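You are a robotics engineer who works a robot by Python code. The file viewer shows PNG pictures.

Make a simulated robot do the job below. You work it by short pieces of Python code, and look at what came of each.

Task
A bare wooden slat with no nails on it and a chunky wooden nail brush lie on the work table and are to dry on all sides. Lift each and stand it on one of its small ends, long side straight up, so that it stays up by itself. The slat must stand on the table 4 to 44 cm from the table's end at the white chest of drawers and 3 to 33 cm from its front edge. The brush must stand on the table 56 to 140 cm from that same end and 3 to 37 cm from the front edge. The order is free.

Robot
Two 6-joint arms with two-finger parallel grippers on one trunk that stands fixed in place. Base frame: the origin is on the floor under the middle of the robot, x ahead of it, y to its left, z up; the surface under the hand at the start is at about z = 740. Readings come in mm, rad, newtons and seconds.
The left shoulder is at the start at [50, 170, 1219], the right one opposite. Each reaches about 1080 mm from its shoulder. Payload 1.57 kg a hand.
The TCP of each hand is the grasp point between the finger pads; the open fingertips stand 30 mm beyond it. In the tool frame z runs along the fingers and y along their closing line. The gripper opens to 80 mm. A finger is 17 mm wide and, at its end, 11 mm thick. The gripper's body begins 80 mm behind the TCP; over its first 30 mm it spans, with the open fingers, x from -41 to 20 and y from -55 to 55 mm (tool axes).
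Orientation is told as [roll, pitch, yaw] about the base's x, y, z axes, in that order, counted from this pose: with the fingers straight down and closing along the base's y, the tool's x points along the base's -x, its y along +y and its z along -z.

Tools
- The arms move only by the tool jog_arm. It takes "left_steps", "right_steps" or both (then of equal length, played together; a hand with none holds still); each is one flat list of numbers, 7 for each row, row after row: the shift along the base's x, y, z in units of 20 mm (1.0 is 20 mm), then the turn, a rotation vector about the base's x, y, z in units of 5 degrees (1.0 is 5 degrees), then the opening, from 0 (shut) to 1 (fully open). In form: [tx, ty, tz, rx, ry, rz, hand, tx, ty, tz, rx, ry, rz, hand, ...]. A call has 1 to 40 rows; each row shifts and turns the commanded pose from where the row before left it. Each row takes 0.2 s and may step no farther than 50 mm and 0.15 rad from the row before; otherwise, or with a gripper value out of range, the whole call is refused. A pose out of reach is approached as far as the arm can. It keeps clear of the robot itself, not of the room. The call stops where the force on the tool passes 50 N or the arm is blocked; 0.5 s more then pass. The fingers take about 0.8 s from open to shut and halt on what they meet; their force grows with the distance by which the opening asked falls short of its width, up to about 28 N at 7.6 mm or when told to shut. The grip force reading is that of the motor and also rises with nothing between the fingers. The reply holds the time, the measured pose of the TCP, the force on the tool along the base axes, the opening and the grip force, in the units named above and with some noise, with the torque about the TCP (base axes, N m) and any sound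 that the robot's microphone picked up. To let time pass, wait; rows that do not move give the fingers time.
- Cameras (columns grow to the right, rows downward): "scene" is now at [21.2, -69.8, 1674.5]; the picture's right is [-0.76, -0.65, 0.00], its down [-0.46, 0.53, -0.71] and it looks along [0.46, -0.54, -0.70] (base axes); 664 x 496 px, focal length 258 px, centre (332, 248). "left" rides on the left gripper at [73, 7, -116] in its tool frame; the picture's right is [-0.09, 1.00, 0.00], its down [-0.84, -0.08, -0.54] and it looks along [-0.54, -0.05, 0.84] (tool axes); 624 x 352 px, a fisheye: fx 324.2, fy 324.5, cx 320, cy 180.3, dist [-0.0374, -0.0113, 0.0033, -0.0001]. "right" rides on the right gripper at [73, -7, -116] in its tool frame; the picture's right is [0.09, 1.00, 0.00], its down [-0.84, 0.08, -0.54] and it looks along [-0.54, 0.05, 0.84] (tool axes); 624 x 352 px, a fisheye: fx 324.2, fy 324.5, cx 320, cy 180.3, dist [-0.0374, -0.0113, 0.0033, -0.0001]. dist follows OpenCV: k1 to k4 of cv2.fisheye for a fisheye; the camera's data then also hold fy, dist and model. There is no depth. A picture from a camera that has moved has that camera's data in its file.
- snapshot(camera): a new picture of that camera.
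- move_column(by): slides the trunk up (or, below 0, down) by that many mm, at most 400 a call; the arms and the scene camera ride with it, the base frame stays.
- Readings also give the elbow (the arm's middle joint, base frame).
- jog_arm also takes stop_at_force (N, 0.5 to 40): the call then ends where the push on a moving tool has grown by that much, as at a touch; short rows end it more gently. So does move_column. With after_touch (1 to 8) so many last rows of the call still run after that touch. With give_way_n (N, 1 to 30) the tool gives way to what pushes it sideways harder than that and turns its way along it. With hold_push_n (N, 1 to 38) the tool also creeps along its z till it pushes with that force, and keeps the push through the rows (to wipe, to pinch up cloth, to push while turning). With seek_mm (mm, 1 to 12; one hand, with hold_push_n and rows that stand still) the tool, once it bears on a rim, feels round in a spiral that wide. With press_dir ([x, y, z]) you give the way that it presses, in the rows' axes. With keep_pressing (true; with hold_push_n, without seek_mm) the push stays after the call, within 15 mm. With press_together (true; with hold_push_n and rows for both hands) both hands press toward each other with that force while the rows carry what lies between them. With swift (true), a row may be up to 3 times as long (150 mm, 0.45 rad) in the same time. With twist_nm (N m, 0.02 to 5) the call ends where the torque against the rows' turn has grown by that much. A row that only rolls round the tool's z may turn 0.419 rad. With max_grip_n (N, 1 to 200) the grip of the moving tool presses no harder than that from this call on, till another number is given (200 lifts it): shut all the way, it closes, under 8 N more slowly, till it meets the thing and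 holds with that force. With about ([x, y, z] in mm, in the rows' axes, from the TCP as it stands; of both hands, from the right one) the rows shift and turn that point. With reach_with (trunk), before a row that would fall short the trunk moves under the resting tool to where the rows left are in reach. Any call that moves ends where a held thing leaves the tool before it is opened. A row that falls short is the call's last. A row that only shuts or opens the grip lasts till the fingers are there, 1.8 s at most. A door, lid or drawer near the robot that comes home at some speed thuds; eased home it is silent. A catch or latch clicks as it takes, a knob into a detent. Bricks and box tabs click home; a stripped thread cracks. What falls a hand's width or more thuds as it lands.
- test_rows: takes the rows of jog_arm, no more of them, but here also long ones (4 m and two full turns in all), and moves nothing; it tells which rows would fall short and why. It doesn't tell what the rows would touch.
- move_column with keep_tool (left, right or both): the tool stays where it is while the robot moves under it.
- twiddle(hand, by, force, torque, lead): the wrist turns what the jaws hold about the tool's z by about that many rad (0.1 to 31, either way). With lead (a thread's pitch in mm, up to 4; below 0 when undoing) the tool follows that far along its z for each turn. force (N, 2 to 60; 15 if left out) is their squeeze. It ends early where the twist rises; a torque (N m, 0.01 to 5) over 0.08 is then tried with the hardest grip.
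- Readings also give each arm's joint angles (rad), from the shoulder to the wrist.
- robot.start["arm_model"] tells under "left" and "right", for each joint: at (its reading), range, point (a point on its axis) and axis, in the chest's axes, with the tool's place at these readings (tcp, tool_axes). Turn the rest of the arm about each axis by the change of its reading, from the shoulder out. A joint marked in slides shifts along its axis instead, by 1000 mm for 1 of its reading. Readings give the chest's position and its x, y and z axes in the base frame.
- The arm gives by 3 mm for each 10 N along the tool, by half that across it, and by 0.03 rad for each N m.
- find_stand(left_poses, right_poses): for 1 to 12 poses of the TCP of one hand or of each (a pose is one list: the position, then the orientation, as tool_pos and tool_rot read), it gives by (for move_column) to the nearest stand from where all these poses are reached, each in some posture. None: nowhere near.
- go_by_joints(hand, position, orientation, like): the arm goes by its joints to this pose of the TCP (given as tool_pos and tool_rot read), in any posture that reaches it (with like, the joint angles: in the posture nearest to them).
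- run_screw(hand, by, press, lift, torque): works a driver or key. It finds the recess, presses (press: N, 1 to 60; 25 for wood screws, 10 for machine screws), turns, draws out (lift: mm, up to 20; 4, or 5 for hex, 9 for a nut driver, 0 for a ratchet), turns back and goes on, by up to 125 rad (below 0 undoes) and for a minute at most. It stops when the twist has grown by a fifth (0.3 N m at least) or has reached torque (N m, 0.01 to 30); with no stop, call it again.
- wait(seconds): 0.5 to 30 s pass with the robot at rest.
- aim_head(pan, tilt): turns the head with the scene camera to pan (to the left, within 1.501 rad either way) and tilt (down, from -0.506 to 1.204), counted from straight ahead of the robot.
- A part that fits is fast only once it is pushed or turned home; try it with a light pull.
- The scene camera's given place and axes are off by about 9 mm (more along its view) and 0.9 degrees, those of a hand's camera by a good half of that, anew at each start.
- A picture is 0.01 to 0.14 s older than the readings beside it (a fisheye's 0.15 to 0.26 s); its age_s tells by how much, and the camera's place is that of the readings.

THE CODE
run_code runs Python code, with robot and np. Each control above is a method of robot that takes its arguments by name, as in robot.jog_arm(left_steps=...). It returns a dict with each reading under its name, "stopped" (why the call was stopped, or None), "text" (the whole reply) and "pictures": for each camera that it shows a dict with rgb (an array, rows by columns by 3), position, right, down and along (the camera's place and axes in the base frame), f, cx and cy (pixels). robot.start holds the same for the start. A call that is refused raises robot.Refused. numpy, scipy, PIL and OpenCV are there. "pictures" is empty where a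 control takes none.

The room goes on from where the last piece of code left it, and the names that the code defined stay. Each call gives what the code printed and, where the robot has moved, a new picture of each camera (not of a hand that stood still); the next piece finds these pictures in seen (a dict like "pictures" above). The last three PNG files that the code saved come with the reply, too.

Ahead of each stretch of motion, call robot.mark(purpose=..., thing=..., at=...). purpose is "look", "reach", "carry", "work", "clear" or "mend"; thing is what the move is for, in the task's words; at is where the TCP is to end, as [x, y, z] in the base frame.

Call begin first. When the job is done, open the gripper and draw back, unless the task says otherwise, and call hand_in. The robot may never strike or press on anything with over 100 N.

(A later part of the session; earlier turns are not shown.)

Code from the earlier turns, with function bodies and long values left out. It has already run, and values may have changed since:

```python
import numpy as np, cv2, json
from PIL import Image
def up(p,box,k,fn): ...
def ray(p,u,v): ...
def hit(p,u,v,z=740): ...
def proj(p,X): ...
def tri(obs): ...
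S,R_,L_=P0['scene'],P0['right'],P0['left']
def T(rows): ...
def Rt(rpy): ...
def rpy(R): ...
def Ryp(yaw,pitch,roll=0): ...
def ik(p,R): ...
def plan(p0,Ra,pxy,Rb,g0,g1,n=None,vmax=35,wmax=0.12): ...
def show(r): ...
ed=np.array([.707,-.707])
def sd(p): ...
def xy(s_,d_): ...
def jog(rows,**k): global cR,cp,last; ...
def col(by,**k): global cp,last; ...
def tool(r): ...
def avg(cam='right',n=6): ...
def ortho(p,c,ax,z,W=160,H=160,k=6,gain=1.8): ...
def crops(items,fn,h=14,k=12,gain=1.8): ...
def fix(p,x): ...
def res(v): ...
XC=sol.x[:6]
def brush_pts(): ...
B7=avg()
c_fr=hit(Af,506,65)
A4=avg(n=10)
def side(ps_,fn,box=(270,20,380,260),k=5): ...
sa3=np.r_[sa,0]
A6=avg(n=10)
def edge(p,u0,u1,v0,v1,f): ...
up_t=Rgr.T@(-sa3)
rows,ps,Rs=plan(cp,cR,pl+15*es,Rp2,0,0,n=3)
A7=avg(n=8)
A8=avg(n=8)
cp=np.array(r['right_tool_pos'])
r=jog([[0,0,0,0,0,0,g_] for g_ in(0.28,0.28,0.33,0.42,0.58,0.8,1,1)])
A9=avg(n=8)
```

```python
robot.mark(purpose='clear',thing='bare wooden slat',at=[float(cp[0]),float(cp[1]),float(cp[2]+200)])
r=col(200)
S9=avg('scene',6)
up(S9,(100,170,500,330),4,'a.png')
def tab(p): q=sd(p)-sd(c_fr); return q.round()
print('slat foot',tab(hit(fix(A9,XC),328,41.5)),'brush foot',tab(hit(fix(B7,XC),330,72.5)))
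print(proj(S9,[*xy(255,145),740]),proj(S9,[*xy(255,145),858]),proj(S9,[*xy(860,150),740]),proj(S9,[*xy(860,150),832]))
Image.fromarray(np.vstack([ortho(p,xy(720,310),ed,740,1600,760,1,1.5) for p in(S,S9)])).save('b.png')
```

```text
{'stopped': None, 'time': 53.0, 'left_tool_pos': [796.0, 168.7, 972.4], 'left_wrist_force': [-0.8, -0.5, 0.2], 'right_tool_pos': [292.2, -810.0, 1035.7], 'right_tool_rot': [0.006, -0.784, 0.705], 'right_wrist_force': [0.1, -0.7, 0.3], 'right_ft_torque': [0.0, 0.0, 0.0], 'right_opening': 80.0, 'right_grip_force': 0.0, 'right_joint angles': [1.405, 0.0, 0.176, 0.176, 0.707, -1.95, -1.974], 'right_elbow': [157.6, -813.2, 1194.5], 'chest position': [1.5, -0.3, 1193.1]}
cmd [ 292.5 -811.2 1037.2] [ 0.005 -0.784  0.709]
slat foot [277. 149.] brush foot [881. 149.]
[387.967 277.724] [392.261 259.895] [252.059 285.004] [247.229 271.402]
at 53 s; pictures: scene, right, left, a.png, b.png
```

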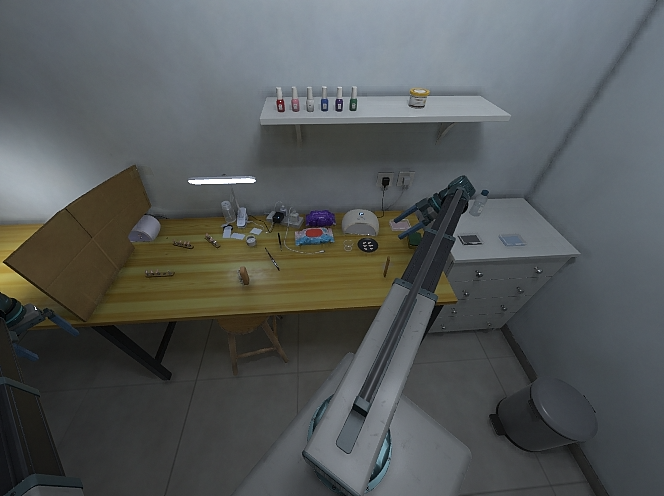

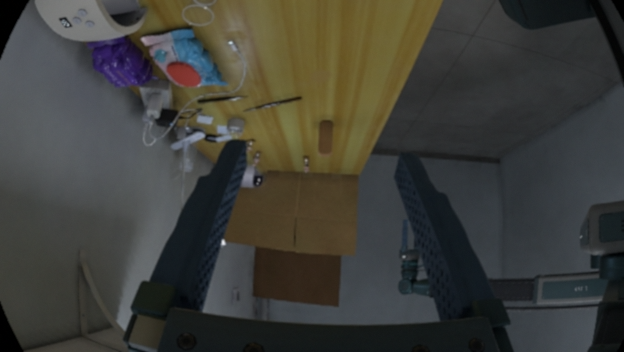

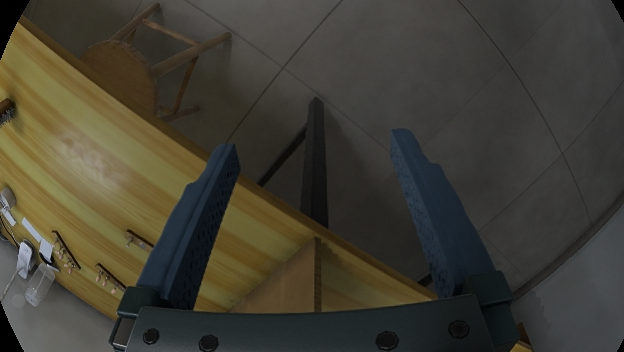

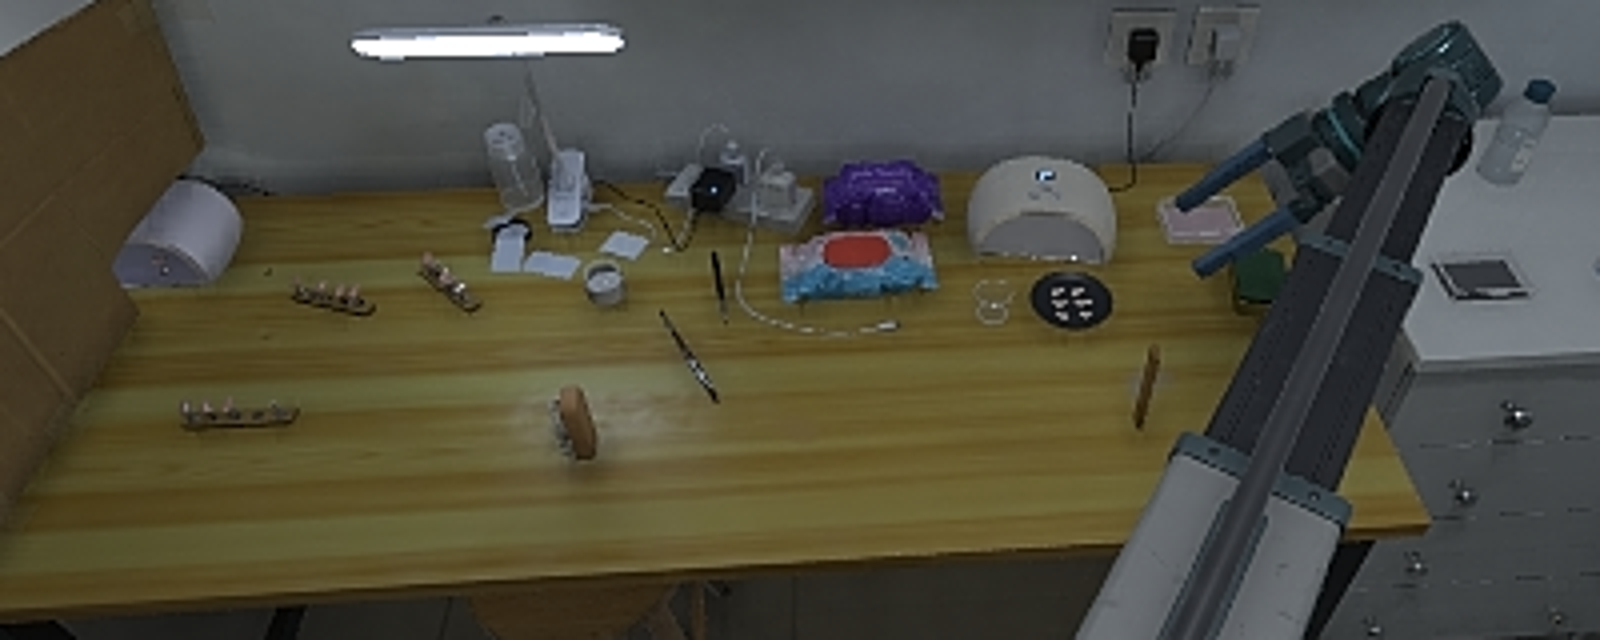

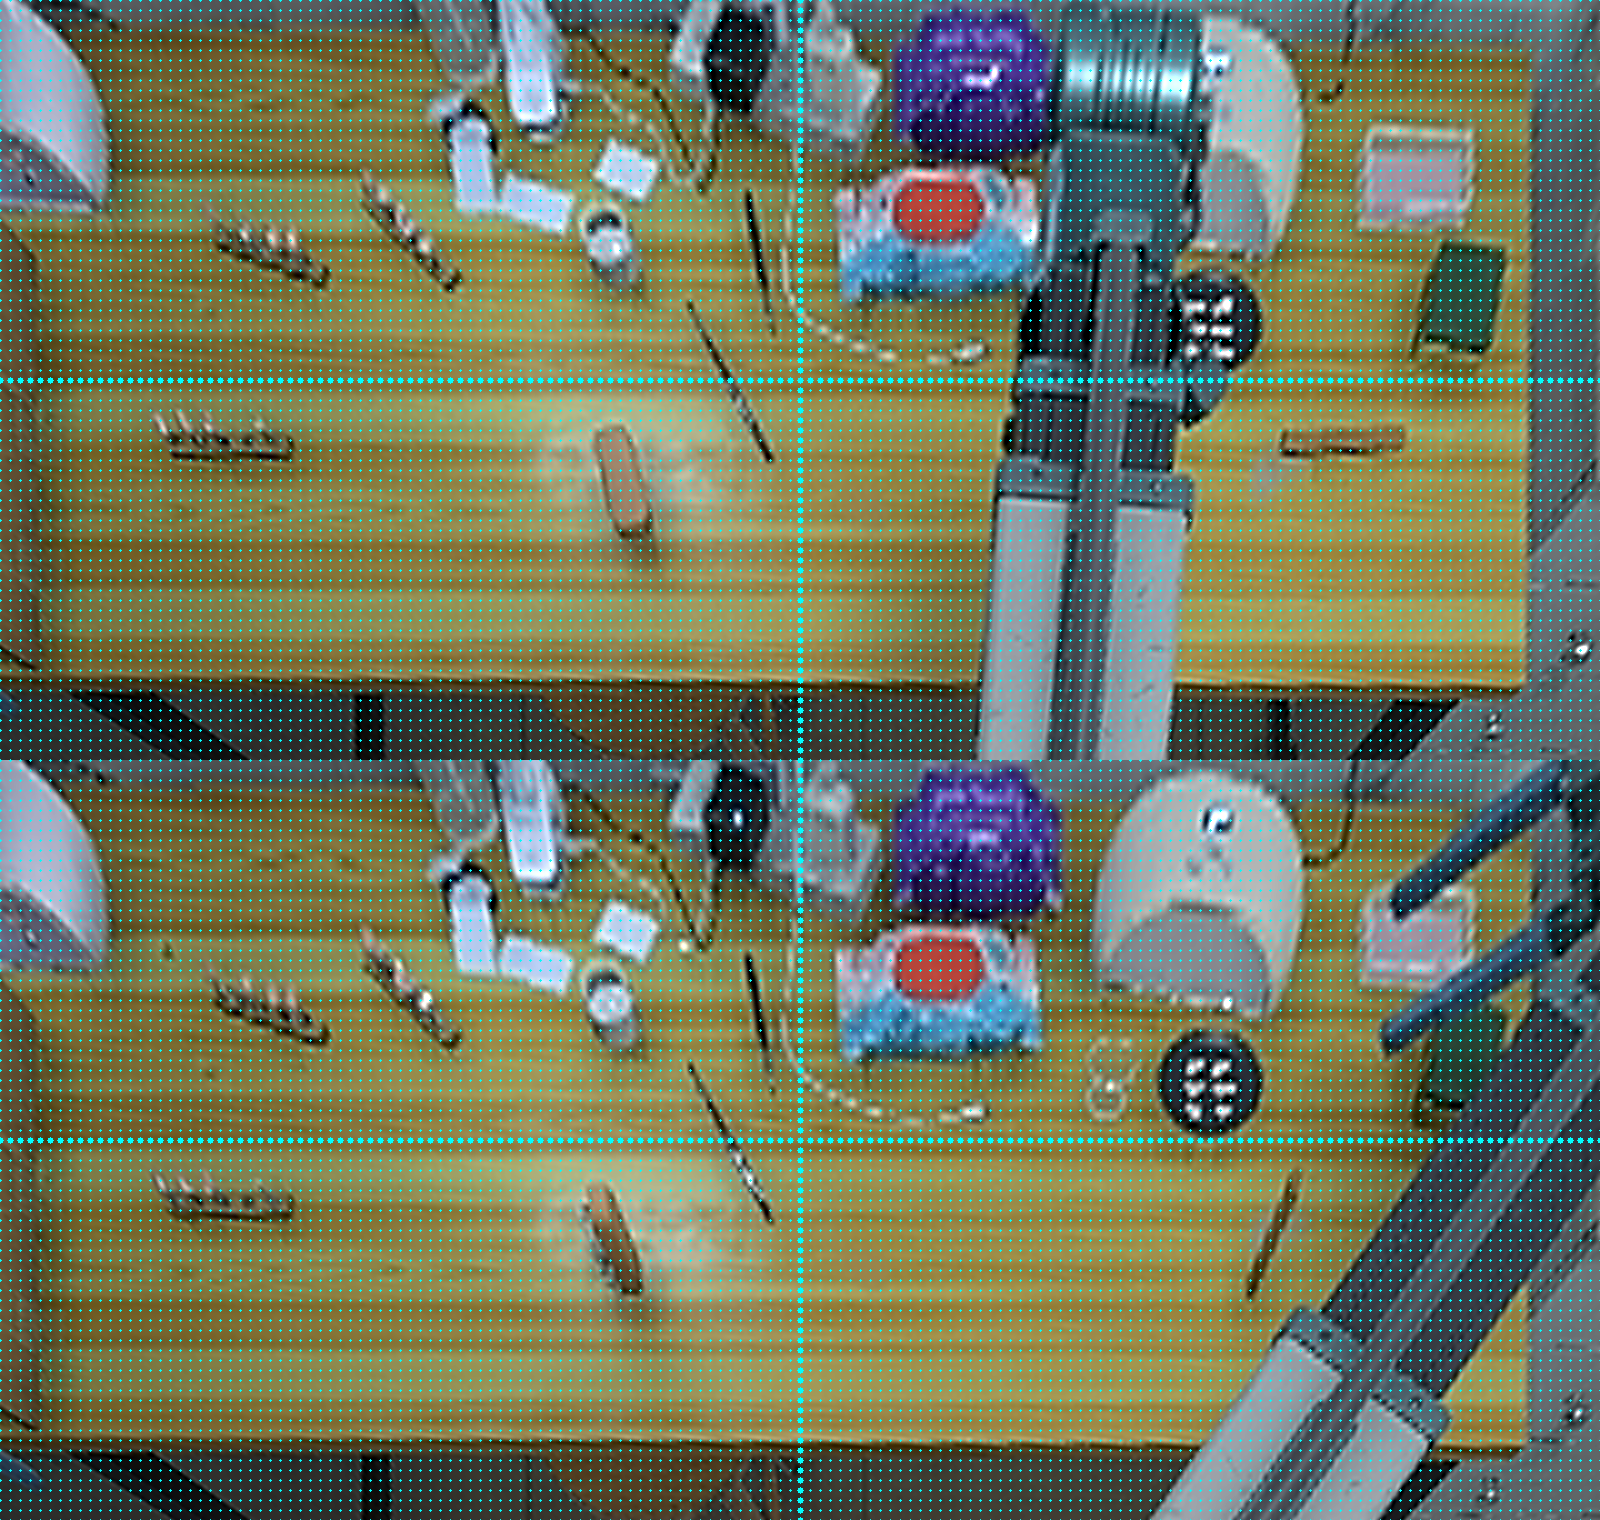

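Request:
hand_in()

```text
Handed in.
```

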